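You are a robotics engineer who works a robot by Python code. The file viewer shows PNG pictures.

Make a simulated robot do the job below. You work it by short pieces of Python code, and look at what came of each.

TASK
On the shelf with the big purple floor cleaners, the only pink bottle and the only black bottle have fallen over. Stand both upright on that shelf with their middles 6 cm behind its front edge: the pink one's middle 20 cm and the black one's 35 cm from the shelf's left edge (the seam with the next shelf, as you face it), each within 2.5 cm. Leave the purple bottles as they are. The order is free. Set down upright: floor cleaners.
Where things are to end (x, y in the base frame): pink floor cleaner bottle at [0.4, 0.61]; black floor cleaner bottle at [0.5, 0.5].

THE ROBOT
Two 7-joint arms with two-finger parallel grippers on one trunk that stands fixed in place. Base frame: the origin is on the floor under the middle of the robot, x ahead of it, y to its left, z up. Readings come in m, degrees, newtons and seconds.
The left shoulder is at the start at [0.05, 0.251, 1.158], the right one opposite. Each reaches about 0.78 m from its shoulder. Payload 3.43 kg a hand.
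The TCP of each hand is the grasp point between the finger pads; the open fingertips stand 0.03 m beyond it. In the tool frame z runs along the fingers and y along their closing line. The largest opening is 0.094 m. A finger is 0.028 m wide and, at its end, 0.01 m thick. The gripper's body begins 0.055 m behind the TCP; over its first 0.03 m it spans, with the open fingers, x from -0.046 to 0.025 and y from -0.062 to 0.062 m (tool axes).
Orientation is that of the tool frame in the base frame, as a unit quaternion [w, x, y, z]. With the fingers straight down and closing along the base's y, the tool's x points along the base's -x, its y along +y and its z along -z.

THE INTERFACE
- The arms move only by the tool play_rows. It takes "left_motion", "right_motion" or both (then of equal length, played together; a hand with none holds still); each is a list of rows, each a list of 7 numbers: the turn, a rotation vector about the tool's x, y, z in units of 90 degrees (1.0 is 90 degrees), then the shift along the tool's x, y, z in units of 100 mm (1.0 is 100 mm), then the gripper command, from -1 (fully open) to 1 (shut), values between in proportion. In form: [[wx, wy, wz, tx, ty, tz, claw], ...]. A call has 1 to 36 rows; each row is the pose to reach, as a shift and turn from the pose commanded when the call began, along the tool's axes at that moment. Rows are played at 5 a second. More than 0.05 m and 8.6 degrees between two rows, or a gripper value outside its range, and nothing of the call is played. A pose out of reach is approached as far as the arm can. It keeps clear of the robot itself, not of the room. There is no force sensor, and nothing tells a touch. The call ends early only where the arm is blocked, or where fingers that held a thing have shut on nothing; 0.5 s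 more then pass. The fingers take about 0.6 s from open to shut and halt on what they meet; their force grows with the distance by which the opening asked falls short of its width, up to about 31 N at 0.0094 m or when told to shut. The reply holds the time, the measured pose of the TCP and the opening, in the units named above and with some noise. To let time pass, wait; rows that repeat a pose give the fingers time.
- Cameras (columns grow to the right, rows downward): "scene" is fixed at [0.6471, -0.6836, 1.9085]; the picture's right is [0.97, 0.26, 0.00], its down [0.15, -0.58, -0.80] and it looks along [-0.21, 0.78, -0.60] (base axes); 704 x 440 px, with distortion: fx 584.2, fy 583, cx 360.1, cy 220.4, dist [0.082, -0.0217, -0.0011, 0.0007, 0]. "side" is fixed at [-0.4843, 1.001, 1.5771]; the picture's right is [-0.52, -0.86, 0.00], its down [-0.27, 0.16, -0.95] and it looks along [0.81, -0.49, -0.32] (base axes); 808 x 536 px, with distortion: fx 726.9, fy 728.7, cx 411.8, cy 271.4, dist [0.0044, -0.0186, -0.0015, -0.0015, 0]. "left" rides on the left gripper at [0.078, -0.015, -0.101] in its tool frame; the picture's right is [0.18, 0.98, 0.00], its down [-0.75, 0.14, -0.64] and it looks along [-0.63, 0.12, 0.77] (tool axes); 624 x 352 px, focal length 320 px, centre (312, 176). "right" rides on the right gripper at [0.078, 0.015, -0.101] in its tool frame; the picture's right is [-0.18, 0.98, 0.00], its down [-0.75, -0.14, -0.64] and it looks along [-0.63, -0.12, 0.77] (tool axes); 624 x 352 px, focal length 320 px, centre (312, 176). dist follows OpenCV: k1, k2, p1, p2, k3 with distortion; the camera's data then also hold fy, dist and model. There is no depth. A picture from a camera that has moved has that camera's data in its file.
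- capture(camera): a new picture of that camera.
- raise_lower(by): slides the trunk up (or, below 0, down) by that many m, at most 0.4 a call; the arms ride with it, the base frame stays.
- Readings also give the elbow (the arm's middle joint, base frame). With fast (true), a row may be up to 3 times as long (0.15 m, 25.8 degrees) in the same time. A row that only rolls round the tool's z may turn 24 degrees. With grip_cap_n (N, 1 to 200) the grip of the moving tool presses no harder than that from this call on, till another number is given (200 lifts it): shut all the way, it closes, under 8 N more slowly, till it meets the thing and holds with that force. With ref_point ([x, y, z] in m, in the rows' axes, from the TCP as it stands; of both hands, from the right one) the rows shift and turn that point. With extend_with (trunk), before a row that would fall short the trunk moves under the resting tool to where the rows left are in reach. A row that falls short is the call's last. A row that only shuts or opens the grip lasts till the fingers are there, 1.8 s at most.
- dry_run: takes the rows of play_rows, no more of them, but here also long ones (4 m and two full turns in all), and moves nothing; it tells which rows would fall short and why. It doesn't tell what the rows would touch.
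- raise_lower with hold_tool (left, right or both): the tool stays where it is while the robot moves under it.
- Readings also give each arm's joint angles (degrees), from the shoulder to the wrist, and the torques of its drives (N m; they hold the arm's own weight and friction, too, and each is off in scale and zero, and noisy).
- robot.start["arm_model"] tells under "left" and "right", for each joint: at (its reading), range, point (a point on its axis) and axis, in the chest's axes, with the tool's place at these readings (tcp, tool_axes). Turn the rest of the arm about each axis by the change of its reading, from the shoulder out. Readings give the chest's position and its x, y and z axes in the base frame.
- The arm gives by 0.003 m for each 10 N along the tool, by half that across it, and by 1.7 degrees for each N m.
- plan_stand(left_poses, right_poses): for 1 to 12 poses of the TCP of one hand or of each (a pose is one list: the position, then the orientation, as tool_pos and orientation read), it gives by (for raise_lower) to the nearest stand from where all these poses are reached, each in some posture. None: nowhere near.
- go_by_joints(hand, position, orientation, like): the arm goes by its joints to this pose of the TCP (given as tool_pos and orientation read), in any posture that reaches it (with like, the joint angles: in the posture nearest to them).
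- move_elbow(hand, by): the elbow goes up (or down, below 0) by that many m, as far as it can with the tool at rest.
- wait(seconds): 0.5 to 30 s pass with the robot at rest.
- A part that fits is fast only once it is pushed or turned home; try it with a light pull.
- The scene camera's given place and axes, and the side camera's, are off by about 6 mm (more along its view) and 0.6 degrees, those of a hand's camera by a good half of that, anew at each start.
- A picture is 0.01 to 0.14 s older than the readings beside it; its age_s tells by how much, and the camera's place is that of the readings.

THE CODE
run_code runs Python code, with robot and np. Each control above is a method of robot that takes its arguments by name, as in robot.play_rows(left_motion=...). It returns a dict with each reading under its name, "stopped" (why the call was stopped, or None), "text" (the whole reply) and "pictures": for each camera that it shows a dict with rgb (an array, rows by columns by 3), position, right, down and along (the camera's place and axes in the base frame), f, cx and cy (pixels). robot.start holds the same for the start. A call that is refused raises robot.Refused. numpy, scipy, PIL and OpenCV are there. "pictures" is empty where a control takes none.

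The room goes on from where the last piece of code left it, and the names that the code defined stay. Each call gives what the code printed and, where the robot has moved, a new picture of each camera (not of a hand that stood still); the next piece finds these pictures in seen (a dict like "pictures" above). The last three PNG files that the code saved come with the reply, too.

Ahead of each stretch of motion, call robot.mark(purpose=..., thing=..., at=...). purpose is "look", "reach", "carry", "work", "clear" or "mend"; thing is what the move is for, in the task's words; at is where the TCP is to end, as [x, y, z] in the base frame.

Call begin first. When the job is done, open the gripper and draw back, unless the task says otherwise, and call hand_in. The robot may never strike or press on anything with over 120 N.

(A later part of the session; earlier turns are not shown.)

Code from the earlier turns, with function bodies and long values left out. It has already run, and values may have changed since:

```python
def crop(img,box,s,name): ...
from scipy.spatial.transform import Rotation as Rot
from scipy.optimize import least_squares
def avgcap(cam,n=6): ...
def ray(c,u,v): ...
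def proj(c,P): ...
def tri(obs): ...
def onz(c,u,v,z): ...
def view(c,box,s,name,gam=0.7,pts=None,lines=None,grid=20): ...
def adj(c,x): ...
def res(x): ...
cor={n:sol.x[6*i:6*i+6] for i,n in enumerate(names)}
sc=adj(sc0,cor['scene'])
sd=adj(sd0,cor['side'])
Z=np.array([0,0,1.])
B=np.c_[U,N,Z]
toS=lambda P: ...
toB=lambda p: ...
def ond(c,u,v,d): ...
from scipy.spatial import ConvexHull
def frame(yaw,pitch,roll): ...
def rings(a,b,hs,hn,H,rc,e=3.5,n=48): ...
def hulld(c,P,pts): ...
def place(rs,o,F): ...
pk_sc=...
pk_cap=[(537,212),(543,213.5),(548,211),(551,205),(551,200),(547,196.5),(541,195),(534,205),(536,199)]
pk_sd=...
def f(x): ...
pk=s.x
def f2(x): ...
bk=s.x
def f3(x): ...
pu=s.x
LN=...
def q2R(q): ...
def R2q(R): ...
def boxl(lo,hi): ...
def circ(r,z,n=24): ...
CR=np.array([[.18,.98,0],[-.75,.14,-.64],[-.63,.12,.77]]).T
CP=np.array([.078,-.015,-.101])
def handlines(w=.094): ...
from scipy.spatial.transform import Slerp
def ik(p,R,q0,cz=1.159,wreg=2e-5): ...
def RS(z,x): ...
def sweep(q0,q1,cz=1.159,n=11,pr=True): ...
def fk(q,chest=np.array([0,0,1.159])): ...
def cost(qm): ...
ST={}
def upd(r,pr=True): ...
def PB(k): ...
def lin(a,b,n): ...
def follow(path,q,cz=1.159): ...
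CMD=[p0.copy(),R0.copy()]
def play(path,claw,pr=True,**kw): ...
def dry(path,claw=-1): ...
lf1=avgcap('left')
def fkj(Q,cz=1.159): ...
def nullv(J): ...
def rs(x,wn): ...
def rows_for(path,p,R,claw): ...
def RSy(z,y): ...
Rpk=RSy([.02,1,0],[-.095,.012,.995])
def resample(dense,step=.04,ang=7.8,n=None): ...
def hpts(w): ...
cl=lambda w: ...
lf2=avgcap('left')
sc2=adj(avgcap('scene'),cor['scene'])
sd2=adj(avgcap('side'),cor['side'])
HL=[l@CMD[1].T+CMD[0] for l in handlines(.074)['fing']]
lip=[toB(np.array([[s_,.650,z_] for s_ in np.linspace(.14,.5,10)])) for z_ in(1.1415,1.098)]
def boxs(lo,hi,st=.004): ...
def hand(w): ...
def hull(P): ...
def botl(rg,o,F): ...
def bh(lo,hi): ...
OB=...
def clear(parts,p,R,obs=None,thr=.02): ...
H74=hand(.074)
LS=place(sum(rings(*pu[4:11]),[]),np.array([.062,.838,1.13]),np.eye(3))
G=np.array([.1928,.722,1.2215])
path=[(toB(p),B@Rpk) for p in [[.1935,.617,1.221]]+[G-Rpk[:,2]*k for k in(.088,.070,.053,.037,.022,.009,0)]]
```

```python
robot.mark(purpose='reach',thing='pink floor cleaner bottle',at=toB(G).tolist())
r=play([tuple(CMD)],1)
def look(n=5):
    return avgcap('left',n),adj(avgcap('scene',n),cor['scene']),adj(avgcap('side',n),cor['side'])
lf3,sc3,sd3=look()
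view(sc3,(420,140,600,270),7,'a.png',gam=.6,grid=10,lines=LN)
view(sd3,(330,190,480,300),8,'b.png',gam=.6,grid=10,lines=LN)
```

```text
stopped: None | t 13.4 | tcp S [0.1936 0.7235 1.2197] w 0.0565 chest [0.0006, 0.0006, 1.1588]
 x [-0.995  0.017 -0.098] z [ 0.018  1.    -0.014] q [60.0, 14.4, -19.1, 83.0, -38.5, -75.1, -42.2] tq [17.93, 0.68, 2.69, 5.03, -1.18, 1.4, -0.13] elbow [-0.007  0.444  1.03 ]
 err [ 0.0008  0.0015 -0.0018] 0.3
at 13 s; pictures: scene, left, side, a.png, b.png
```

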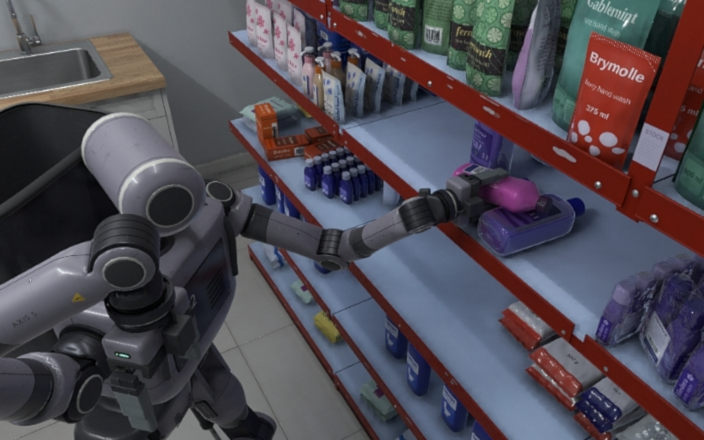

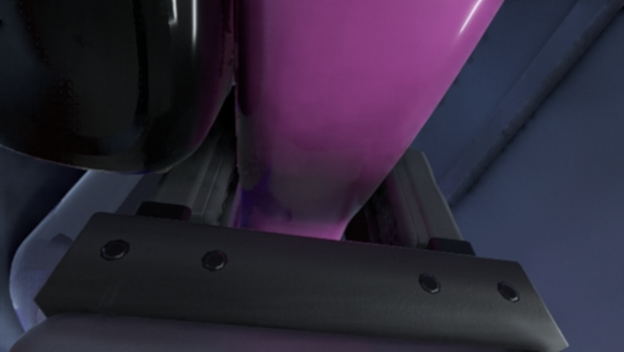

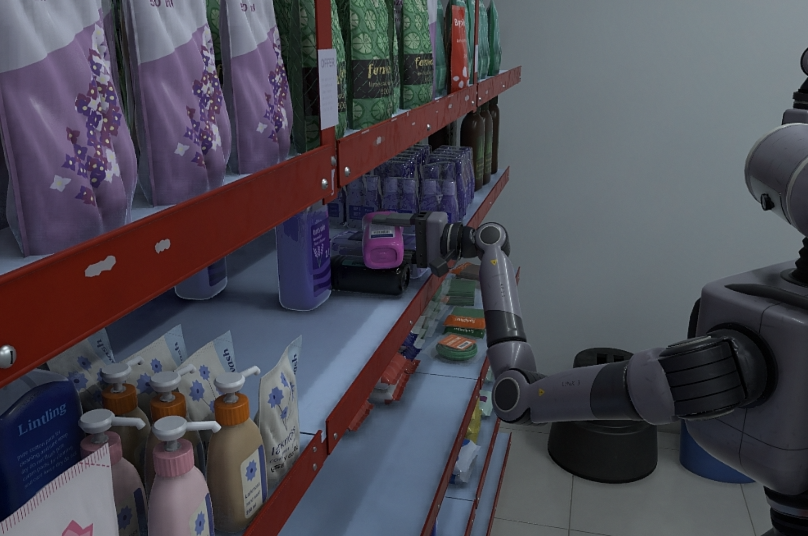

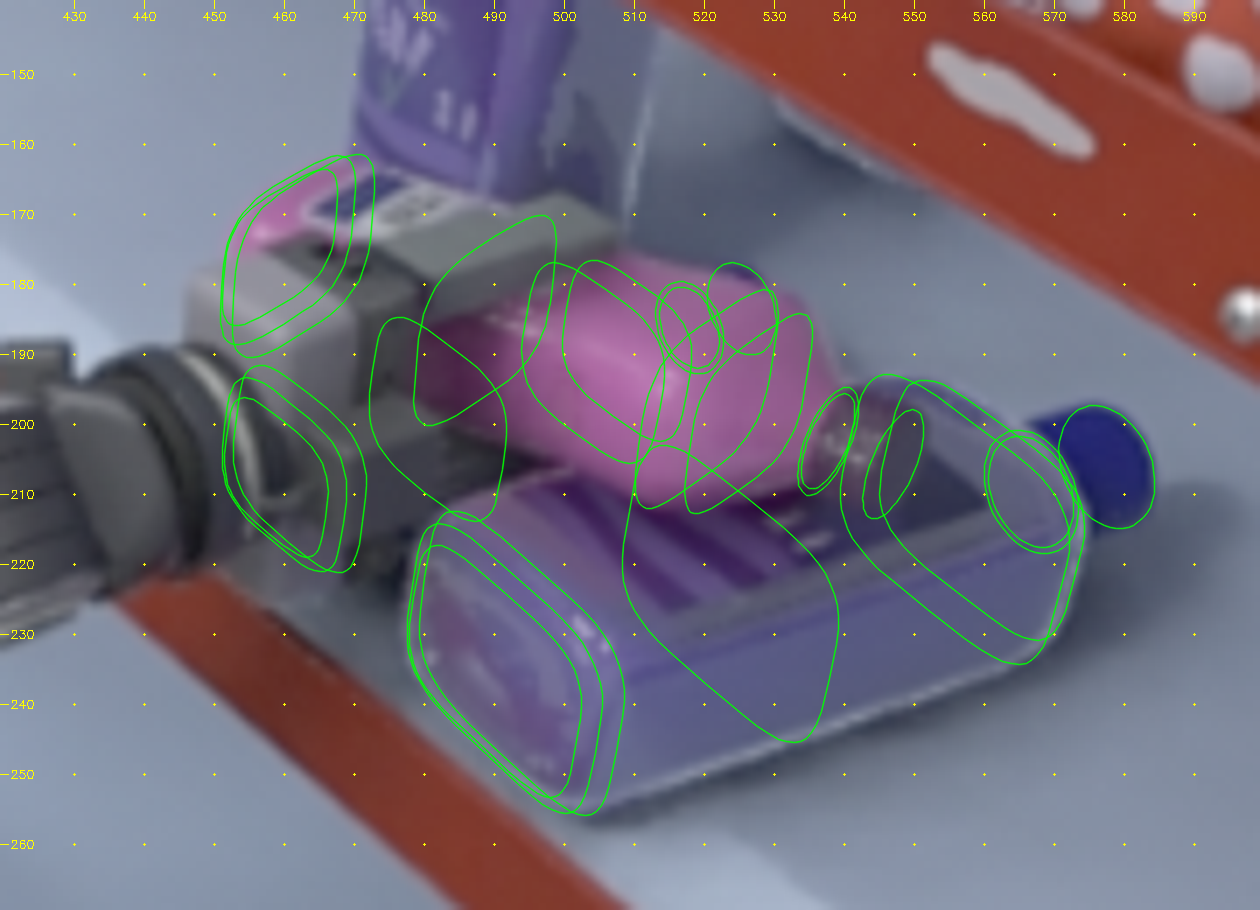

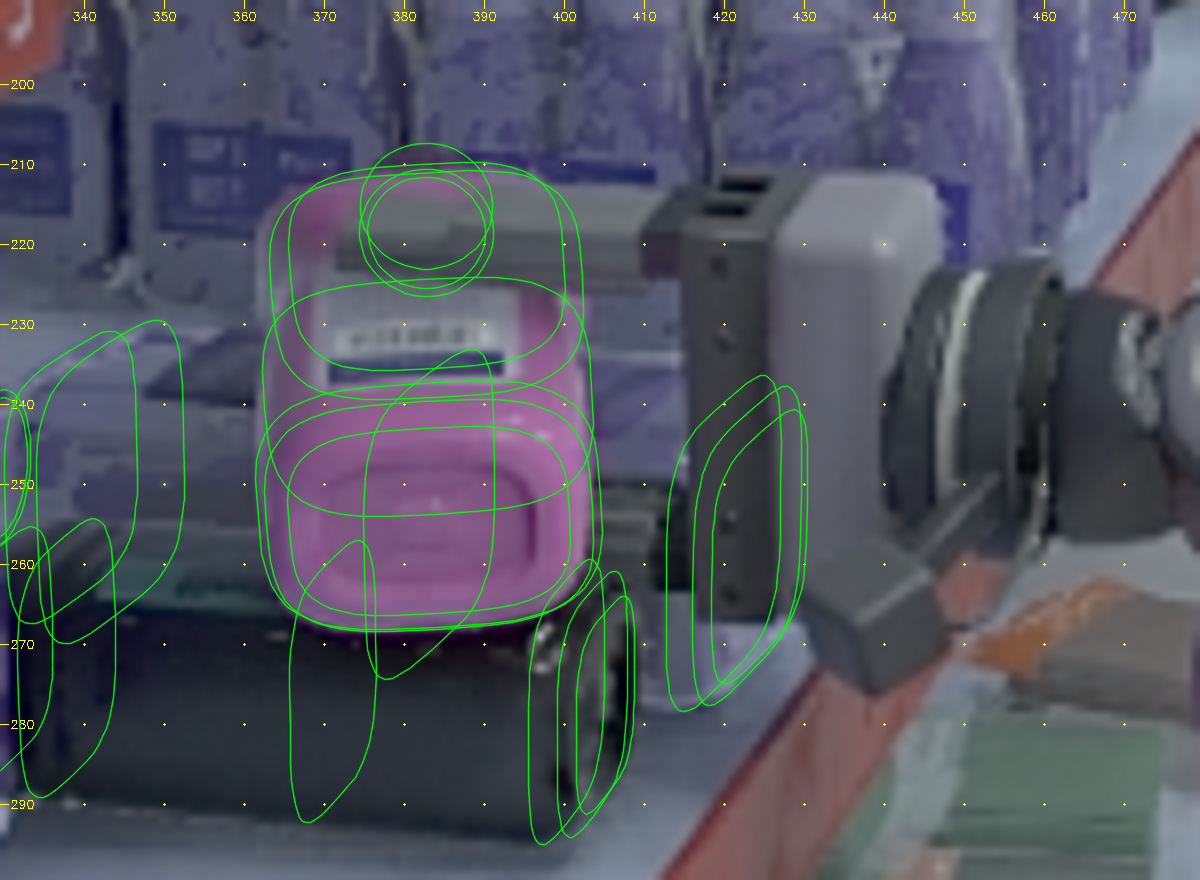

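```python
pS=toS(ST['p']);RSm=B.T@ST['R']
Fp=frame(*pk[3:6]);oh=RSm.T@(pk[:3]+[0,.001,.001]-pS);ah=RSm.T@Fp[:,2];print(oh,ah)
oh[1]=0;ah[1]=0;ah/=np.linalg.norm(ah)
def inhand(ah): y=np.array([0,1.,0]);y=y-ah*(y@ah);y/=np.linalg.norm(y);return np.c_[np.cross(y,ah),y,ah]
Fh=inhand(ah)
def placepose(oh,Fh,base,ydir=(-1,0,0)):
    y=np.array(ydir,float);y/=np.linalg.norm(y);F=np.c_[np.cross(y,Z),y,Z];R=F@Fh.T;return np.array(base)-R@oh,R
pp,Rpp=placepose(oh,Fh,[-.149,.711,1.13]);print(pp,Rpp.round(3))
def densebot(rg):
    b,c=rg;out=[]
    for L_ in(b,c):
        for r0,r1 in zip(L_[:-1],L_[1:]):
            k=max(2,int(abs(r1[0,2]-r0[0,2])/.005)+1);out+=list(np.linspace(r0,r1,k))
    return np.vstack(out)
Hh=hand(.057);Hh['bot']=densebot(rings(*pk[6:13]))@Fh.T+oh
OBpink=OB.pop('pink');print(clear(Hh,pp,Rpp,thr=.03))
from scipy.interpolate import PchipInterpolator
def spline(keys,ts=None,m=160):
    ts=np.arange(len(keys)) if ts is None else np.array(ts,float);t=np.linspace(ts[0],ts[-1],m)
    P=PchipInterpolator(ts,[k[0] for k in keys])(t);Ra=keys[0][1]
    V=PchipInterpolator(ts,[Rot.from_matrix(Ra.T@k[1]).as_rotvec() for k in keys])(t)
    return [(toB(p),B@Ra@Rot.from_rotvec(v).as_matrix()) for p,v in zip(P,V)]
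def mix(Ra,Rb,t): return Slerp([0,1],Rot.from_matrix([Ra,Rb]))(t).as_matrix()
def cur(): return toS(CMD[0]),B.T@CMD[1]
def check(path,parts,cz=None,thr=.02):
    cz=cz or ST['chest position'][2];o=follow(path,ST['q'],cz)
    for (p,R),(q,e) in zip(path,o): print(toS(p).round(3),q.round(0),round(e,4),toS(fk(q,np.array([0,0,cz]))[2][3]).round(2),clear(parts,toS(p),B.T@R,thr=thr))
a,Ra=cur()
keys=[(a,Ra),(a+[0,-.008,.035],Ra),(np.array([.13,.695,1.285]),mix(Ra,Rpp,.15)),(np.array([-.05,.69,1.275]),mix(Ra,Rpp,.75)),(pp+[0,0,.02],Rpp)]
dn=spline(keys,[0,.5,1.3,3.0,4.2])
def eased(dense,n):
    fine=[dense[0]]+resample(dense,n=400);u=np.linspace(0,1,n+1)[1:];k=.2
    v=1/(1-k);s_=np.where(u<k,v*u*u/(2*k),np.where(u>1-k,1-v*(1-u)**2/(2*k),v*(u-k/2)))
    return [fine[int(round(x*400))] for x in s_]
path=eased(dn,20);check(path,Hh);print(dry(path,1))
```

```text
[ 0.0887131   0.00189948 -0.0167567 ] [-0.95493566 -0.00510962  0.29676891]
[-0.149       0.70067415  1.21968934] [[ 0.    -1.     0.   ]
 [ 0.297  0.     0.955]
 [-0.955  0.     0.297]]
{('body', 'lip'): 0.0275, ('cam', 'shelf'): 0.0134, ('cam', 'lip'): 0.0094, ('bot', 'shelf'): 0.0, ('bot', 'lip'): 0.0197}
[0.193 0.721 1.225] [ 60.  14. -19.  83. -38. -75. -43.] 0.0 [-0.01  0.45  1.03] {('f-', 'black'): 0.0061, ('f-', 'lying'): 0.0071, ('body', 'black'): 0.0124, ('body', 'lying'): 0.0072, ('bot', 'black'): 0.0035, ('bot', 'lying'): 0.0034}
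[0.193 0.719 1.236] [ 62.  14. -19.  83. -38. -76. -44.] 0.0 [-0.    0.45  1.04] {('f-', 'black'): 0.013, ('f-', 'lying'): 0.0116, ('body', 'black'): 0.0172, ('body', 'lying'): 0.0116, ('bot', 'black'): 0.0144, ('bot', 'lying'): 0.0142}
[0.193 0.715 1.255] [ 64.  14. -19.  83. -37. -77. -46.] 0.0 [0.   0.45 1.05] {}
[0.176 0.705 1.273] [ 64.  14. -17.  88. -36. -79. -47.] 0.0 [0.   0.45 1.05] {}
[0.149 0.698 1.283] [ 62.  16. -14.  95. -34. -80. -46.] 0.0 [-0.01  0.45  1.04] {}
[0.122 0.694 1.285] [ 59.  17. -10. 101. -32. -79. -44.] 0.0 [-0.02  0.45  1.03] {}
[0.099 0.693 1.285] [ 56.  18.  -6. 105. -31. -78. -42.] 0.0 [-0.03  0.45  1.02] {}
[0.078 0.692 1.284] [ 53.  19.  -3. 109. -29. -76. -39.] 0.0 [-0.04  0.45  1.01] {}
[0.058 0.692 1.283] [ 51.  19.   1. 112. -27. -74. -36.] 0.0 [-0.05  0.44  1.  ] {}
[0.039 0.691 1.282] [ 48.  19.   5. 115. -25. -72. -33.] 0.0 [-0.05  0.44  0.99] {}
[0.019 0.691 1.281] [ 46.  18.   9. 117. -23. -70. -30.] 0.0 [-0.06  0.43  0.98] {}
[-1.000e-03  6.900e-01  1.279e+00] [ 44.  18.  13. 119. -21. -68. -28.] 0.0 [-0.06  0.43  0.97] {}
[-0.021  0.69   1.278] [ 43.  17.  18. 121. -18. -66. -25.] 0.0 [-0.06  0.42  0.96] {}
[-0.043  0.69   1.276] [ 41.  16.  22. 123. -15. -64. -23.] 0.0 [-0.07  0.42  0.96] {}
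[-0.068  0.69   1.272] [ 40.  16.  27. 125. -11. -61. -21.] 0.0 [-0.07  0.41  0.95] {}
[-0.094  0.692  1.265] [ 38.  16.  33. 125.  -6. -59. -19.] 0.0 [-0.07  0.41  0.94] {}
[-0.119  0.695  1.255] [ 36.  15.  38. 125.  -1. -56. -17.] 0.0 [-0.08  0.4   0.94] {('cam', 'lip'): 0.0165}
[-0.136  0.698  1.246] [ 34.  15.  42. 125.   2. -54. -16.] 0.0 [-0.09  0.4   0.93] {('cam', 'shelf'): 0.0165, ('cam', 'lip'): 0.0125, ('bot', 'lip'): 0.0187}
[-0.146  0.7    1.241] [ 33.  15.  44. 125.   4. -52. -16.] 0.0 [-0.09  0.4   0.93] {('cam', 'shelf'): 0.0142, ('cam', 'lip'): 0.0102, ('bot', 'lip'): 0.019}
[-0.149  0.701  1.24 ] [ 33.  15.  45. 125.   5. -52. -16.] 0.0 [-0.09  0.4   0.93] {('cam', 'shelf'): 0.0134, ('cam', 'lip'): 0.0094, ('bot', 'lip'): 0.0197}
every row is in reach
at 13 s; pictures: scene, side
```

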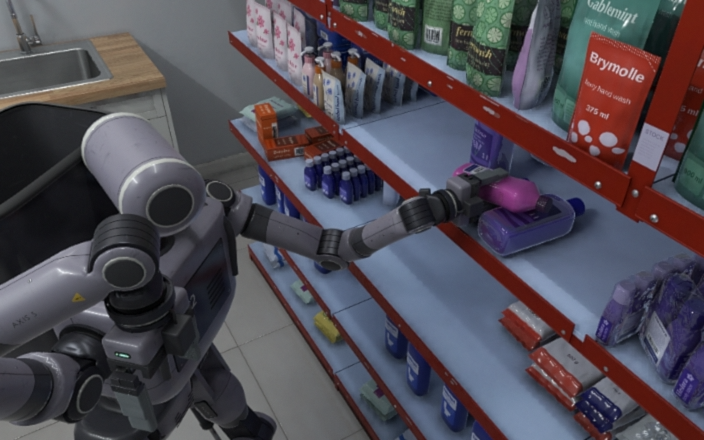

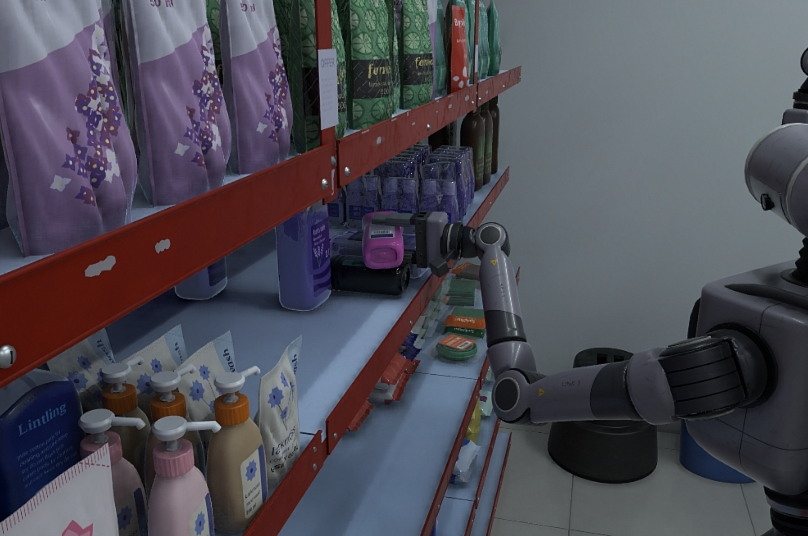

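```python
pp,Rpp=placepose(oh,Fh,[-.149,.708,1.13])
keys[-1]=(pp+[0,0,.022],Rpp);path=eased(spline(keys,[0,.5,1.3,3.0,4.2]),20)
robot.mark(purpose='carry',thing='pink floor cleaner bottle',at=toB(pp).tolist())
r=play(path,1)
lf4,sc4,sd4=look()
pS=toS(ST['p']);RSm=B.T@ST['R']
LP_=place(sum(rings(*pk[6:13]),[]),pS+RSm@oh,RSm@Fh)+[l@ST['R'].T+ST['p'] for l in handlines(.057)['cam']]
view(sc4,(330,70,450,200),8,'a.png',gam=.6,grid=10,lines=LP_)
view(sd4,(270,190,450,400),6,'b.png',gam=.6,grid=10,lines=LP_)
view(sc4,(440,140,600,270),8,'c.png',gam=.5,grid=10)
```

```text
stopped: None | t 18.0 | tcp S [-0.1462  0.6878  1.2596] w 0.0664 chest [-0.0013, -0.0026, 1.1581]
 x [ 0.096  0.34  -0.936] z [-0.016  0.94   0.34 ] q [35.6, 14.7, 43.8, 125.9, 3.7, -51.9, -11.0] tq [-3.35, 0.14, 3.05, -5.97, -2.96, -4.18, -2.53] elbow [-0.082  0.402  0.938]
 err [ 0.0028 -0.0099  0.0179] 6.17
clock: 18.0
left_tool_pos: [0.383, 0.5897, 1.2596]
left_orientation: [0.769, -0.251, 0.517, 0.281]
left_width: 0.0664
left_joint angles: [35.6, 14.7, 43.8, 125.9, 3.7, -51.9, -11.0]
left_joint torques: [-3.35, 0.14, 3.05, -5.97, -2.96, -4.18, -2.53]
left_elbow: [0.2262, 0.3418, 0.9375]
right_tool_pos: [0.296, -0.3172, 1.3427]
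right_orientation: [0.001, 0.001, 1.0, 0.002]
right_width: 0.094
right_joint angles: [-1.5, 140.7, 38.9, 86.3, 145.9, -115.1, 29.5]
right_joint torques: [4.91, 5.34, 2.85, -4.09, 0.02, -0.02, 0.01]
right_elbow: [0.0716, -0.4275, 1.3959]
left joints allow a turn about the tool's z of: [250.0, -360.0]
trunk travel left (down, up): [-0.374, 0.058]
chest position: [-0.0013, -0.0026, 1.1581]
chest axes: [[1.0, 0.0, 0.0019], [0.0, 1.0, 0.0036], [-0.0019, -0.0036, 1.0]]
at 18 s; pictures: scene, right, left, side, a.png, b.png, c.png
```

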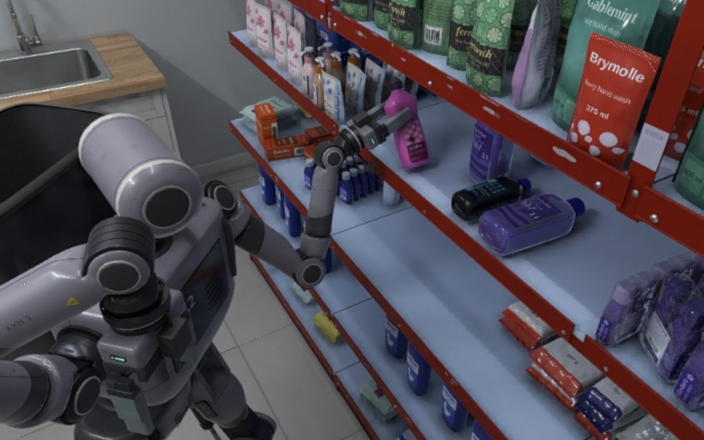

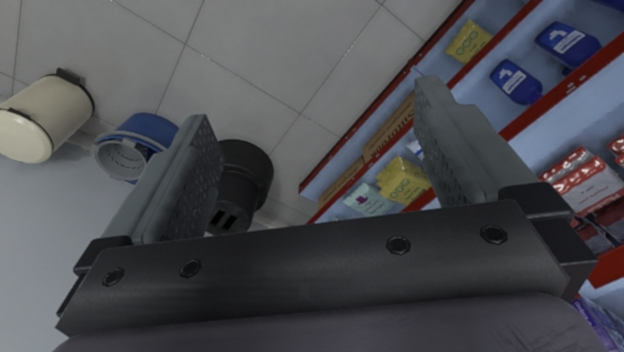

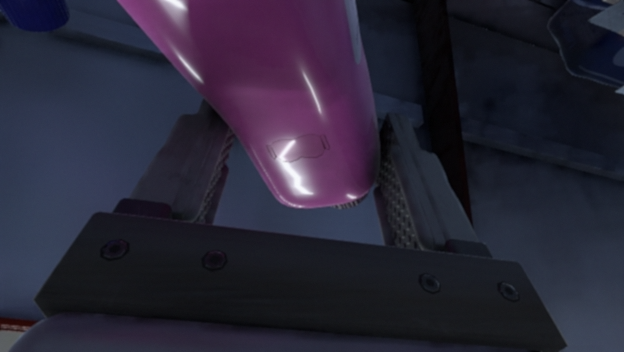

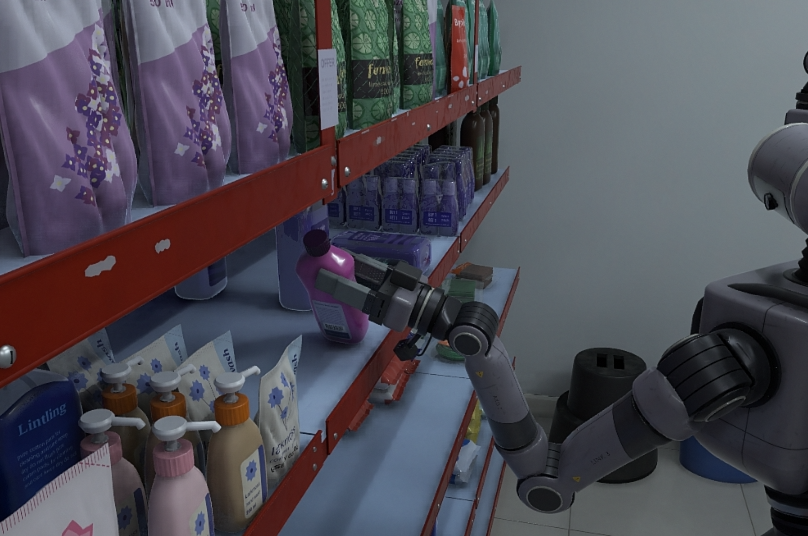

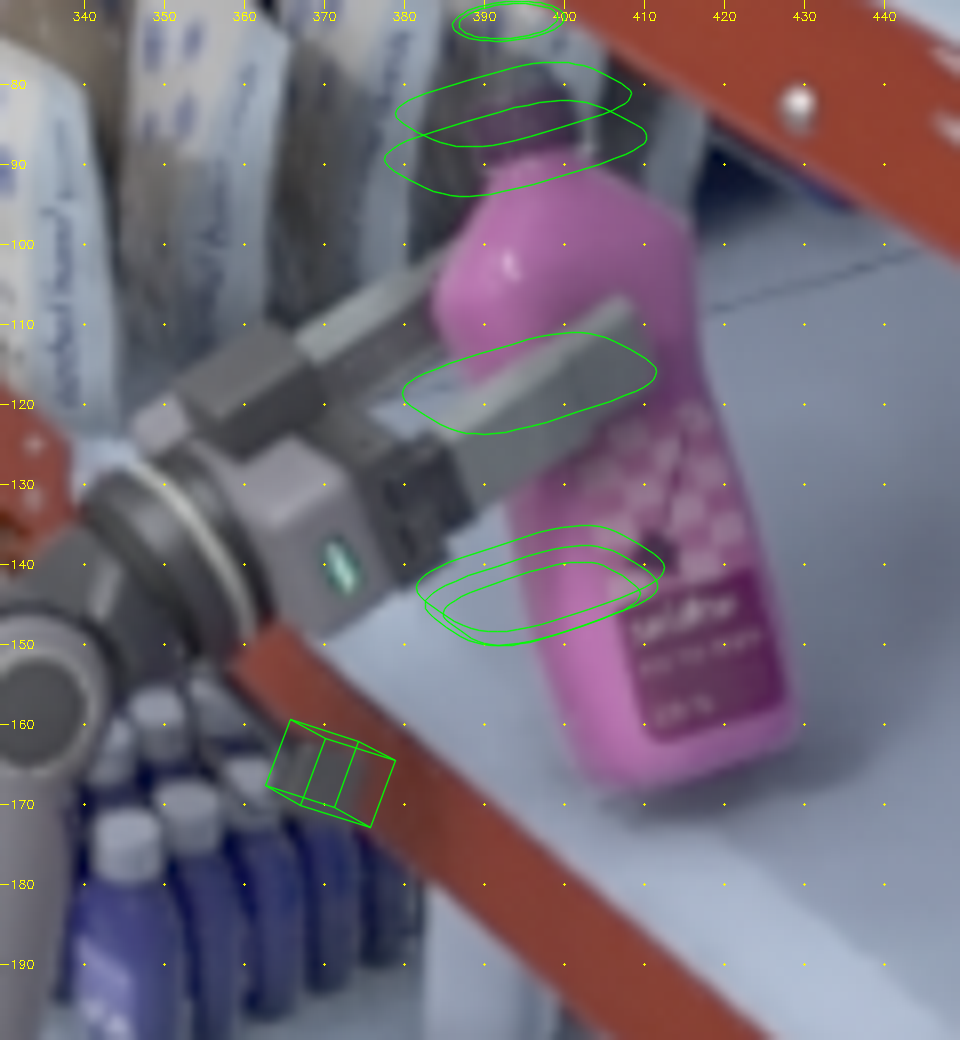

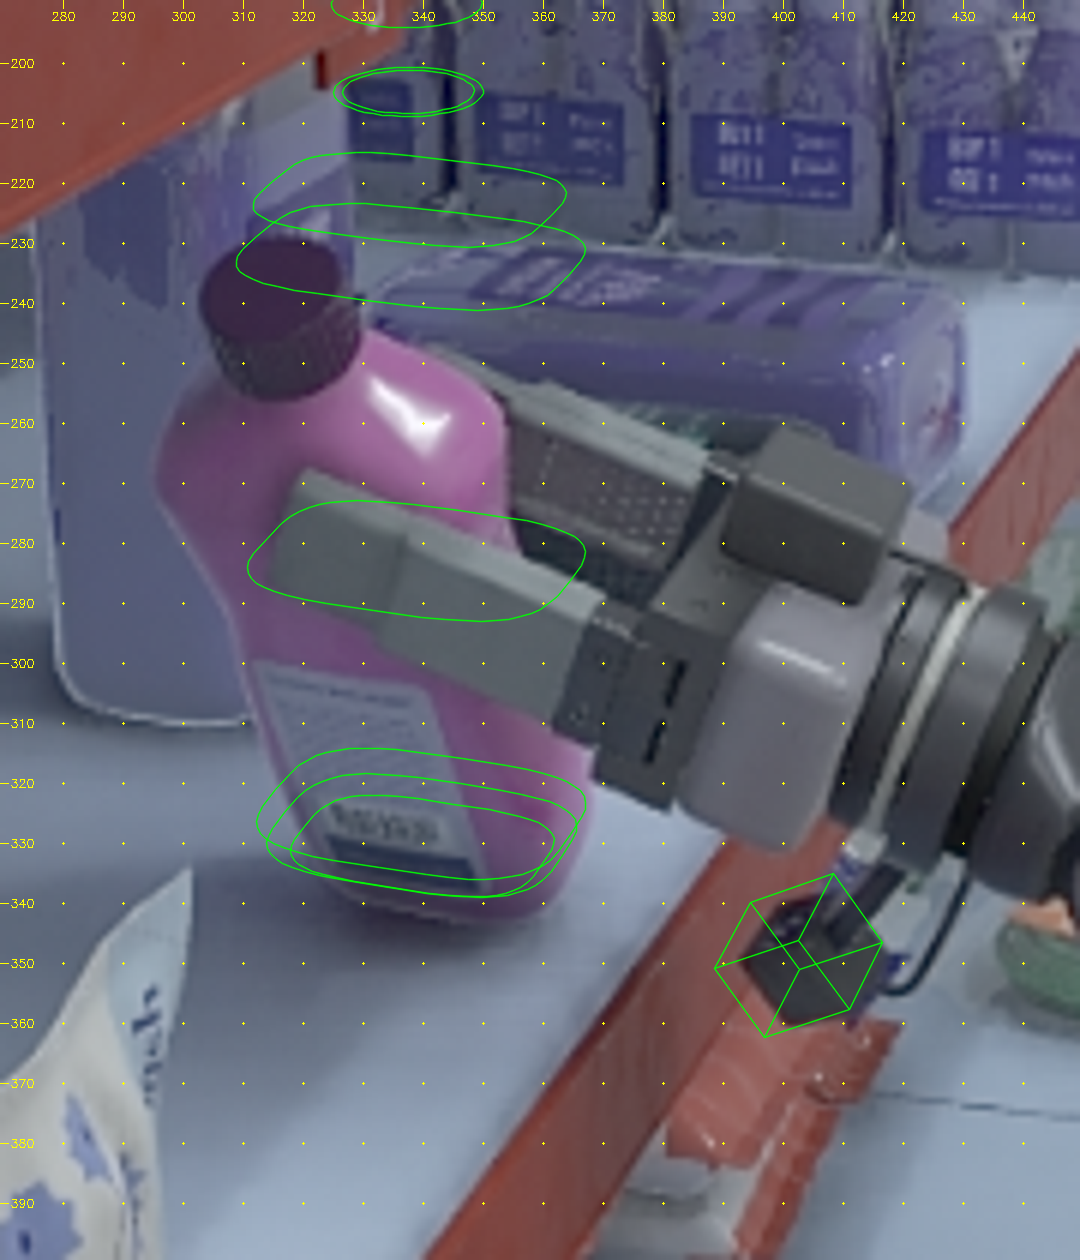

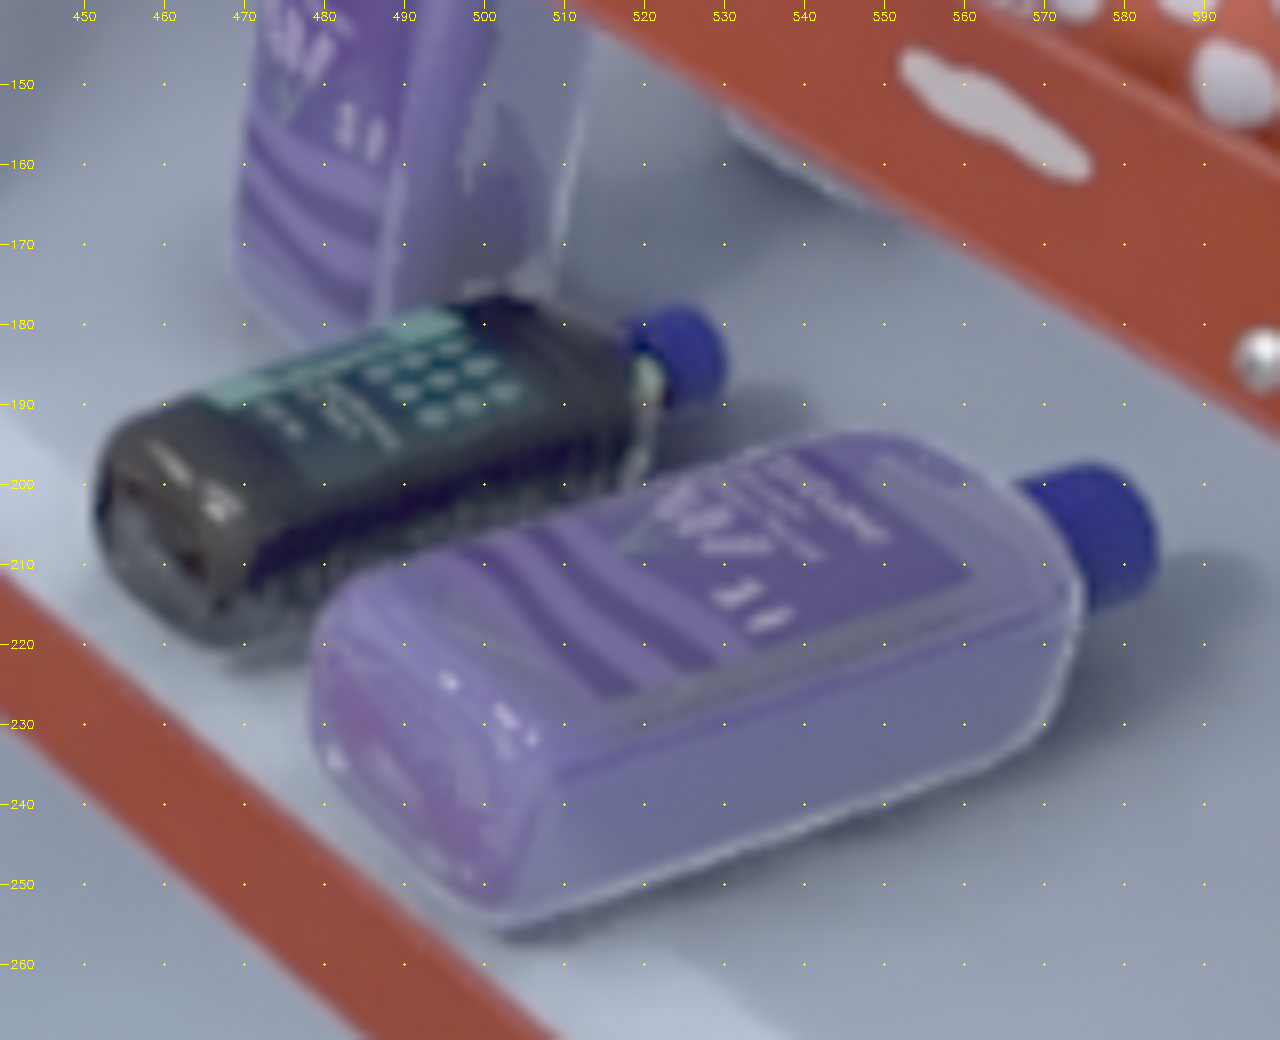

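```python
CMD_last=(path[-1][0].copy(),path[-1][1].copy())
view(sc4,(360,70,450,180),11,'a.png',gam=.6,grid=10)
view(sd4,(285,220,385,350),10,'b.png',gam=.6,grid=10)
view(lf4,(80,0,520,260),3,'c.png',gam=.6,grid=20)
# gravity model from unloaded readings
data=[([1.7,141.9,39.2,90.4,-30.2,114.0,-146.7],[4.43,4.51,3.02,-3.98,0.03,0.01,0.0]),([1.4,120.9,39.0,115.0,-45.0,60.2,-141.3],[5.02,5.66,4.27,-3.95,-0.07,-0.78,0.03]),
([54.2,8.7,-26.1,102.7,-46.1,-92.3,-47.5],[13.32,-0.33,2.28,3.06,-0.57,0.82,-0.06]),([60.0,14.4,-19.1,83.0,-38.6,-75.0,-42.3],[14.59,1.0,2.19,3.99,-0.6,0.82,0.0])]
def greg(q):
    p,R,pts,J=fkj(np.array(q,float));ax=J[0,3:].T/.2;pts=pts[0];cols=[]
    for P,k in((pts[3],3),(pts[5],5),(p[0],7)):
        cols.append([np.cross(ax[i],P-pts[i])[2] if i<k else 0 for i in range(7)])
    return np.array(cols).T
A=np.vstack([greg(q) for q,_ in data]);b=np.hstack([t for _,t in data]);gm=np.linalg.lstsq(A,b,rcond=None)[0];print(gm,(A@gm-b).reshape(-1,7).round(2))
def wrench(q,t):
    J=fkj(np.array(q,float))[3][0].copy();J[3:]/=.2;dt=np.array(t)-greg(q)@gm;w=np.array([1,1,1,1,4,4,4.])
    W=-np.linalg.lstsq(J.T*w[:,None],dt*w,rcond=None)[0];return toS(W[:3]).round(1),toS(W[3:]).round(2)
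print('at grip',wrench([60.0,14.4,-19.1,83.0,-38.5,-75.1,-42.2],[17.93,0.68,2.69,5.03,-1.18,1.4,-0.13]))
print('now',wrench(ST['q'],ST['left_joint torques']))
print(toS(fk(ST['q'])[0]),(B.T@fk(ST['q'])[1]).round(3))
```

```text
[20.417977   13.48837681  5.3484493 ] [[ 0.03 -0.18 -0.17 -0.15 -0.03 -0.01 -0.  ]
 [-0.1   0.31  0.02 -0.28  0.04  0.04 -0.03]
 [-0.31  0.14 -0.05  0.03 -0.04 -0.01  0.06]
 [ 0.13 -0.04 -0.14  0.1  -0.06 -0.07 -0.  ]]
at grip (array([-3.2, -2.4, -6.7]), array([ 0.48, -0.13, -0.53]))
now (array([ 6.7, -3.7, 29.2]), array([ 0.05, -2.66, -0.11]))
[-0.14826812  0.69169527  1.2583465 ] [[ 0.097 -0.995 -0.016]
 [ 0.338  0.017  0.941]
 [-0.936 -0.096  0.338]]
at 18 s; pictures: a.png, b.png, c.png
```

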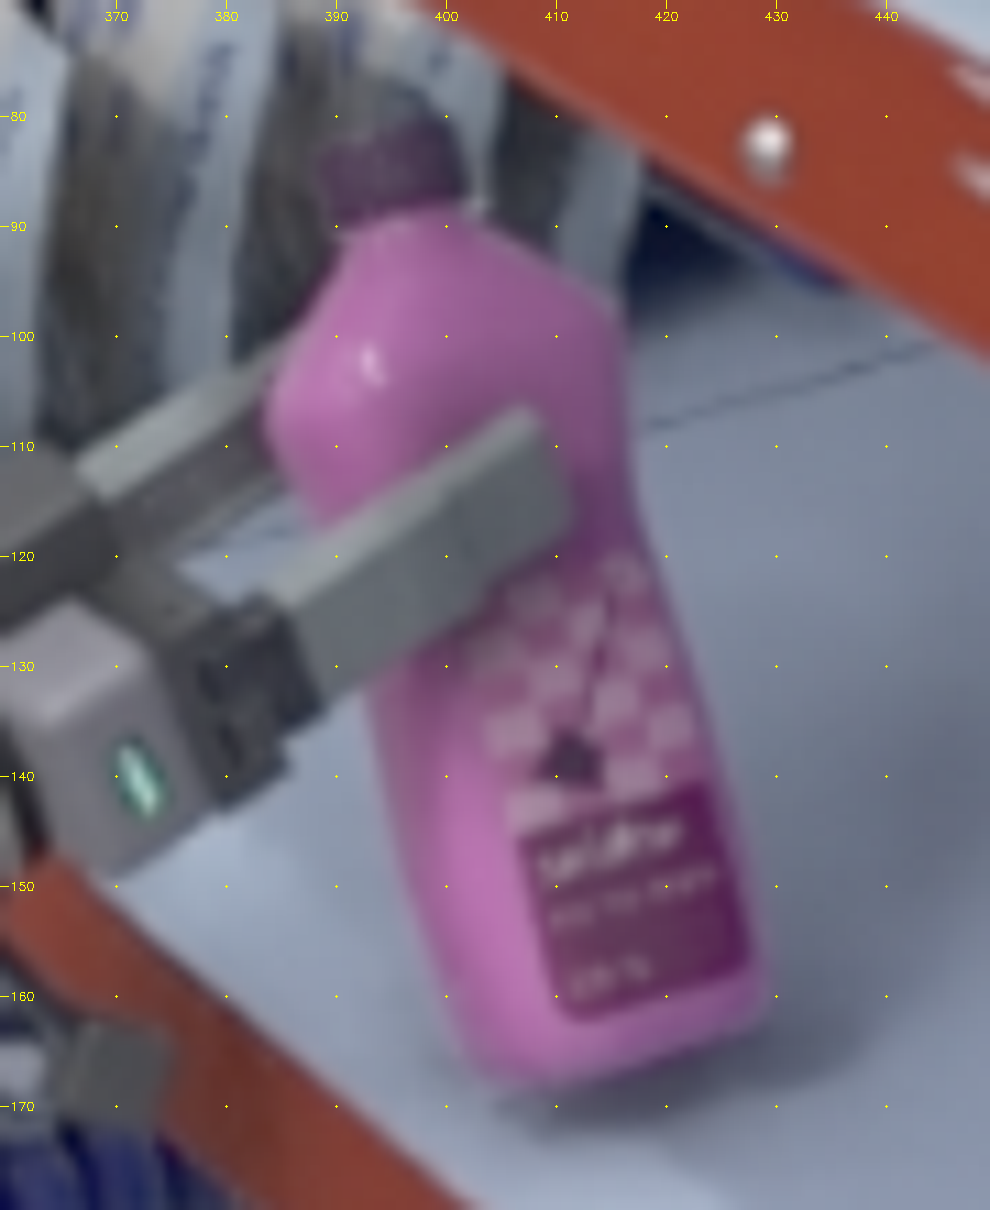

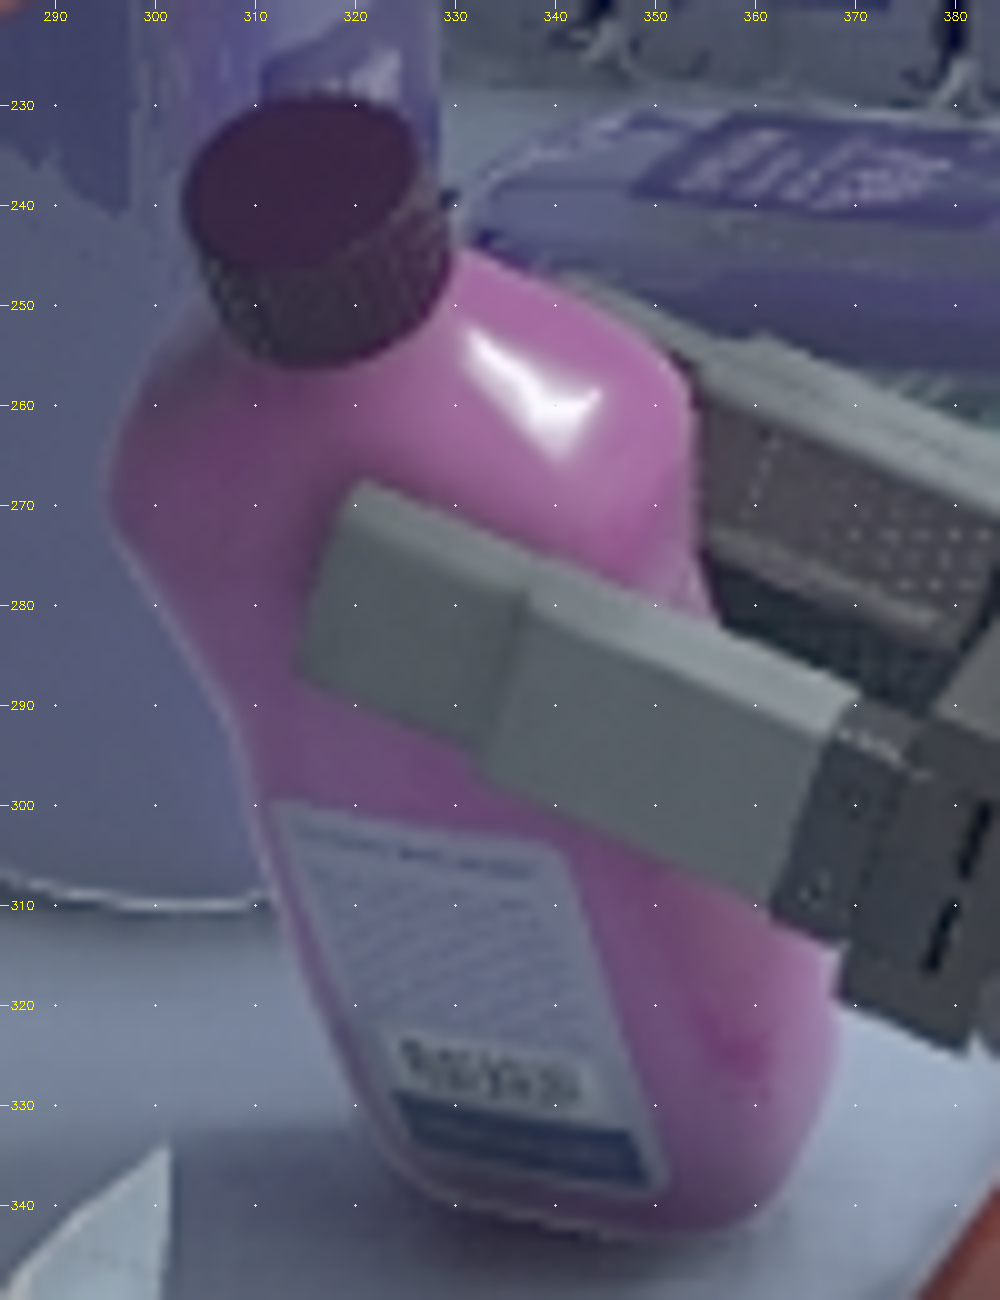

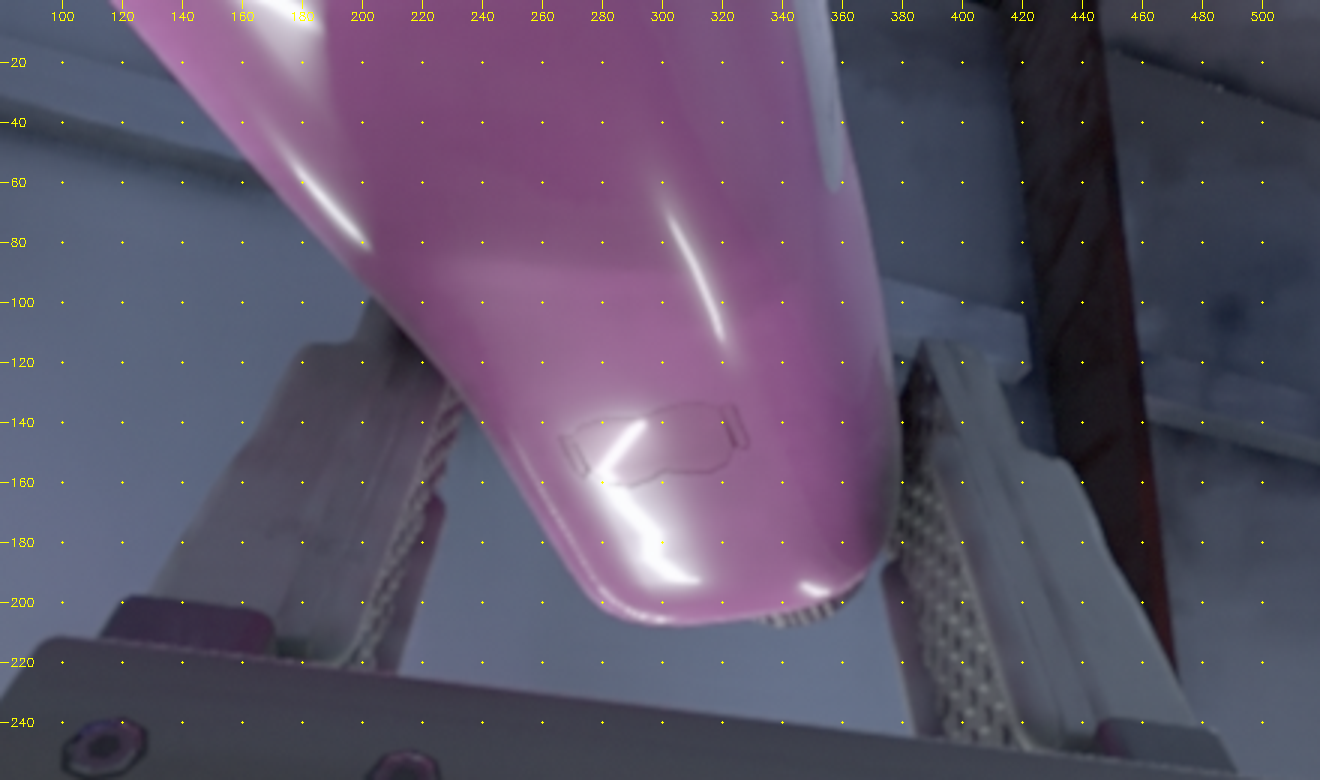

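```python
def ringf(a,b,h,e=3.4,n=48):
    th=np.linspace(0,2*np.pi,n+1);return np.c_[a*np.sign(np.cos(th))*abs(np.cos(th))**(2/e),b*np.sign(np.sin(th))*abs(np.sin(th))**(2/e),np.full(n+1,h)]
def pinkshape(a,b,a2,b2,hs,hn,H,rc):
    lo=[ringf(a-.008,b-.007,0),ringf(a-.003,b-.003,.004),ringf(a,b,.012),ringf(a,b,.07)]
    up=[ringf(a2,b2,hs),ringf(a2-.004,b2-.003,hs+.011),ringf(rc-.002,rc-.002,hn-.006,2)]
    cap=[ringf(rc,rc,hn,2),ringf(rc,rc,H,2)];return lo,up,cap
obs4=[(sc4,0,[(395.5,146),(398,155),(401,163),(404,167.5),(410,168.7),(418,166.5),(426,163.3),(429,160.5),(429.3,156),(427.3,147),(424.7,138)]),
(sc4,1,[(383.5,108),(384.7,103),(388,97.5),(406,91.5),(412,94.7),(415.7,99)]),(sc4,2,[(388,85),(389.5,90),(401.8,86.5),(400.5,80.5)]),
(sd4,0,[(314.7,319),(318.3,328),(323,335.5),(329,339.7),(340,342),(352,343),(360,341),(364,335.5),(367.5,327),(368.3,321)]),
(sd4,1,[(295,268),(296.5,261),(301,254),(338,247.3),(347,251.7),(352.5,256.5),(354,261)]),(sd4,2,[(302.8,240),(306,233),(315,228.8),(322,230),(326.3,235),(329.7,245),(325,253),(315,256.3),(307,252)])]
obs0=[(sc,0,pk_sc[:6]+pk_sc[14:]),(sc,1,pk_sc[7:14]),(sc,2,pk_cap),(sd,1,pk_sd[:8]),(sd,0,pk_sd[8:])]
def rr(obs,o,F,sh): 
    parts=[np.vstack(place(p,o,F)) for p in sh];return np.concatenate([hulld(c,parts[k],pts) for c,k,pts in obs])
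F4=Rot.from_rotvec([0,-.4,0]).as_matrix()@Rpp@Fh
def f(x):
    sh=pinkshape(*x[12:]);return np.r_[rr(obs4,x[:3],Rot.from_rotvec(x[3:6]).as_matrix()@F4,sh),rr(obs0,x[6:9],frame(*x[9:12]),sh)]
s=least_squares(f,np.r_[-.09,.71,1.14,0,0,0,pk[:6],.037,.028,.037,.028,.151,.19,.21,.0165],x_scale=.01);x4=s.x;print(x4.round(4),np.abs(s.fun).max(),s.fun.std())
o4=x4[:3];F4=Rot.from_rotvec(x4[3:6]).as_matrix()@F4;PSH=pinkshape(*x4[12:]);print(F4.round(3))
allp=np.vstack(sum(PSH,[]))@F4.T+o4;print('lowest',allp[allp[:,2].argmin()])
print('in hand',(RSm.T@(o4-pS)).round(4),(RSm.T@F4).round(3),'tcp in bottle',(F4.T@(pS-o4)).round(4))
L4=place(sum(PSH,[]),o4,F4)+[l@ST['R'].T+ST['p'] for l in handlines(.0664)['fing']]
view(sc4,(360,70,450,180),9,'a.png',gam=.6,grid=10,lines=L4)
view(sd4,(285,220,385,350),8,'b.png',gam=.6,grid=10,lines=L4)
view(lf4,(80,0,520,260),3,'c.png',gam=.6,grid=20,lines=place(PSH[0][-1:]+PSH[1]+PSH[2],o4,F4))
```

```text
[-0.0692  0.7171  1.1419  0.0285 -0.1758 -0.0454  0.1017  0.7071  1.2107
  0.2785  0.0904 -0.0413  0.0357  0.0285  0.0411  0.0303  0.1511  0.1953
  0.213   0.0165] 2.576672475933492 0.5597940648655386
[[ 0.043 -0.838 -0.545]
 [ 0.999  0.053 -0.004]
 [ 0.032 -0.544  0.839]]
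lowest [-0.08748815  0.70992731  1.12999241]
in hand [ 0.1275 -0.0648 -0.0136] [[ 0.313  0.447 -0.838]
 [-0.028  0.886  0.462]
 [ 0.949 -0.121  0.29 ]] tcp in bottle [-0.0288 -0.0011  0.1407]
at 18 s; pictures: a.png, b.png, c.png
```

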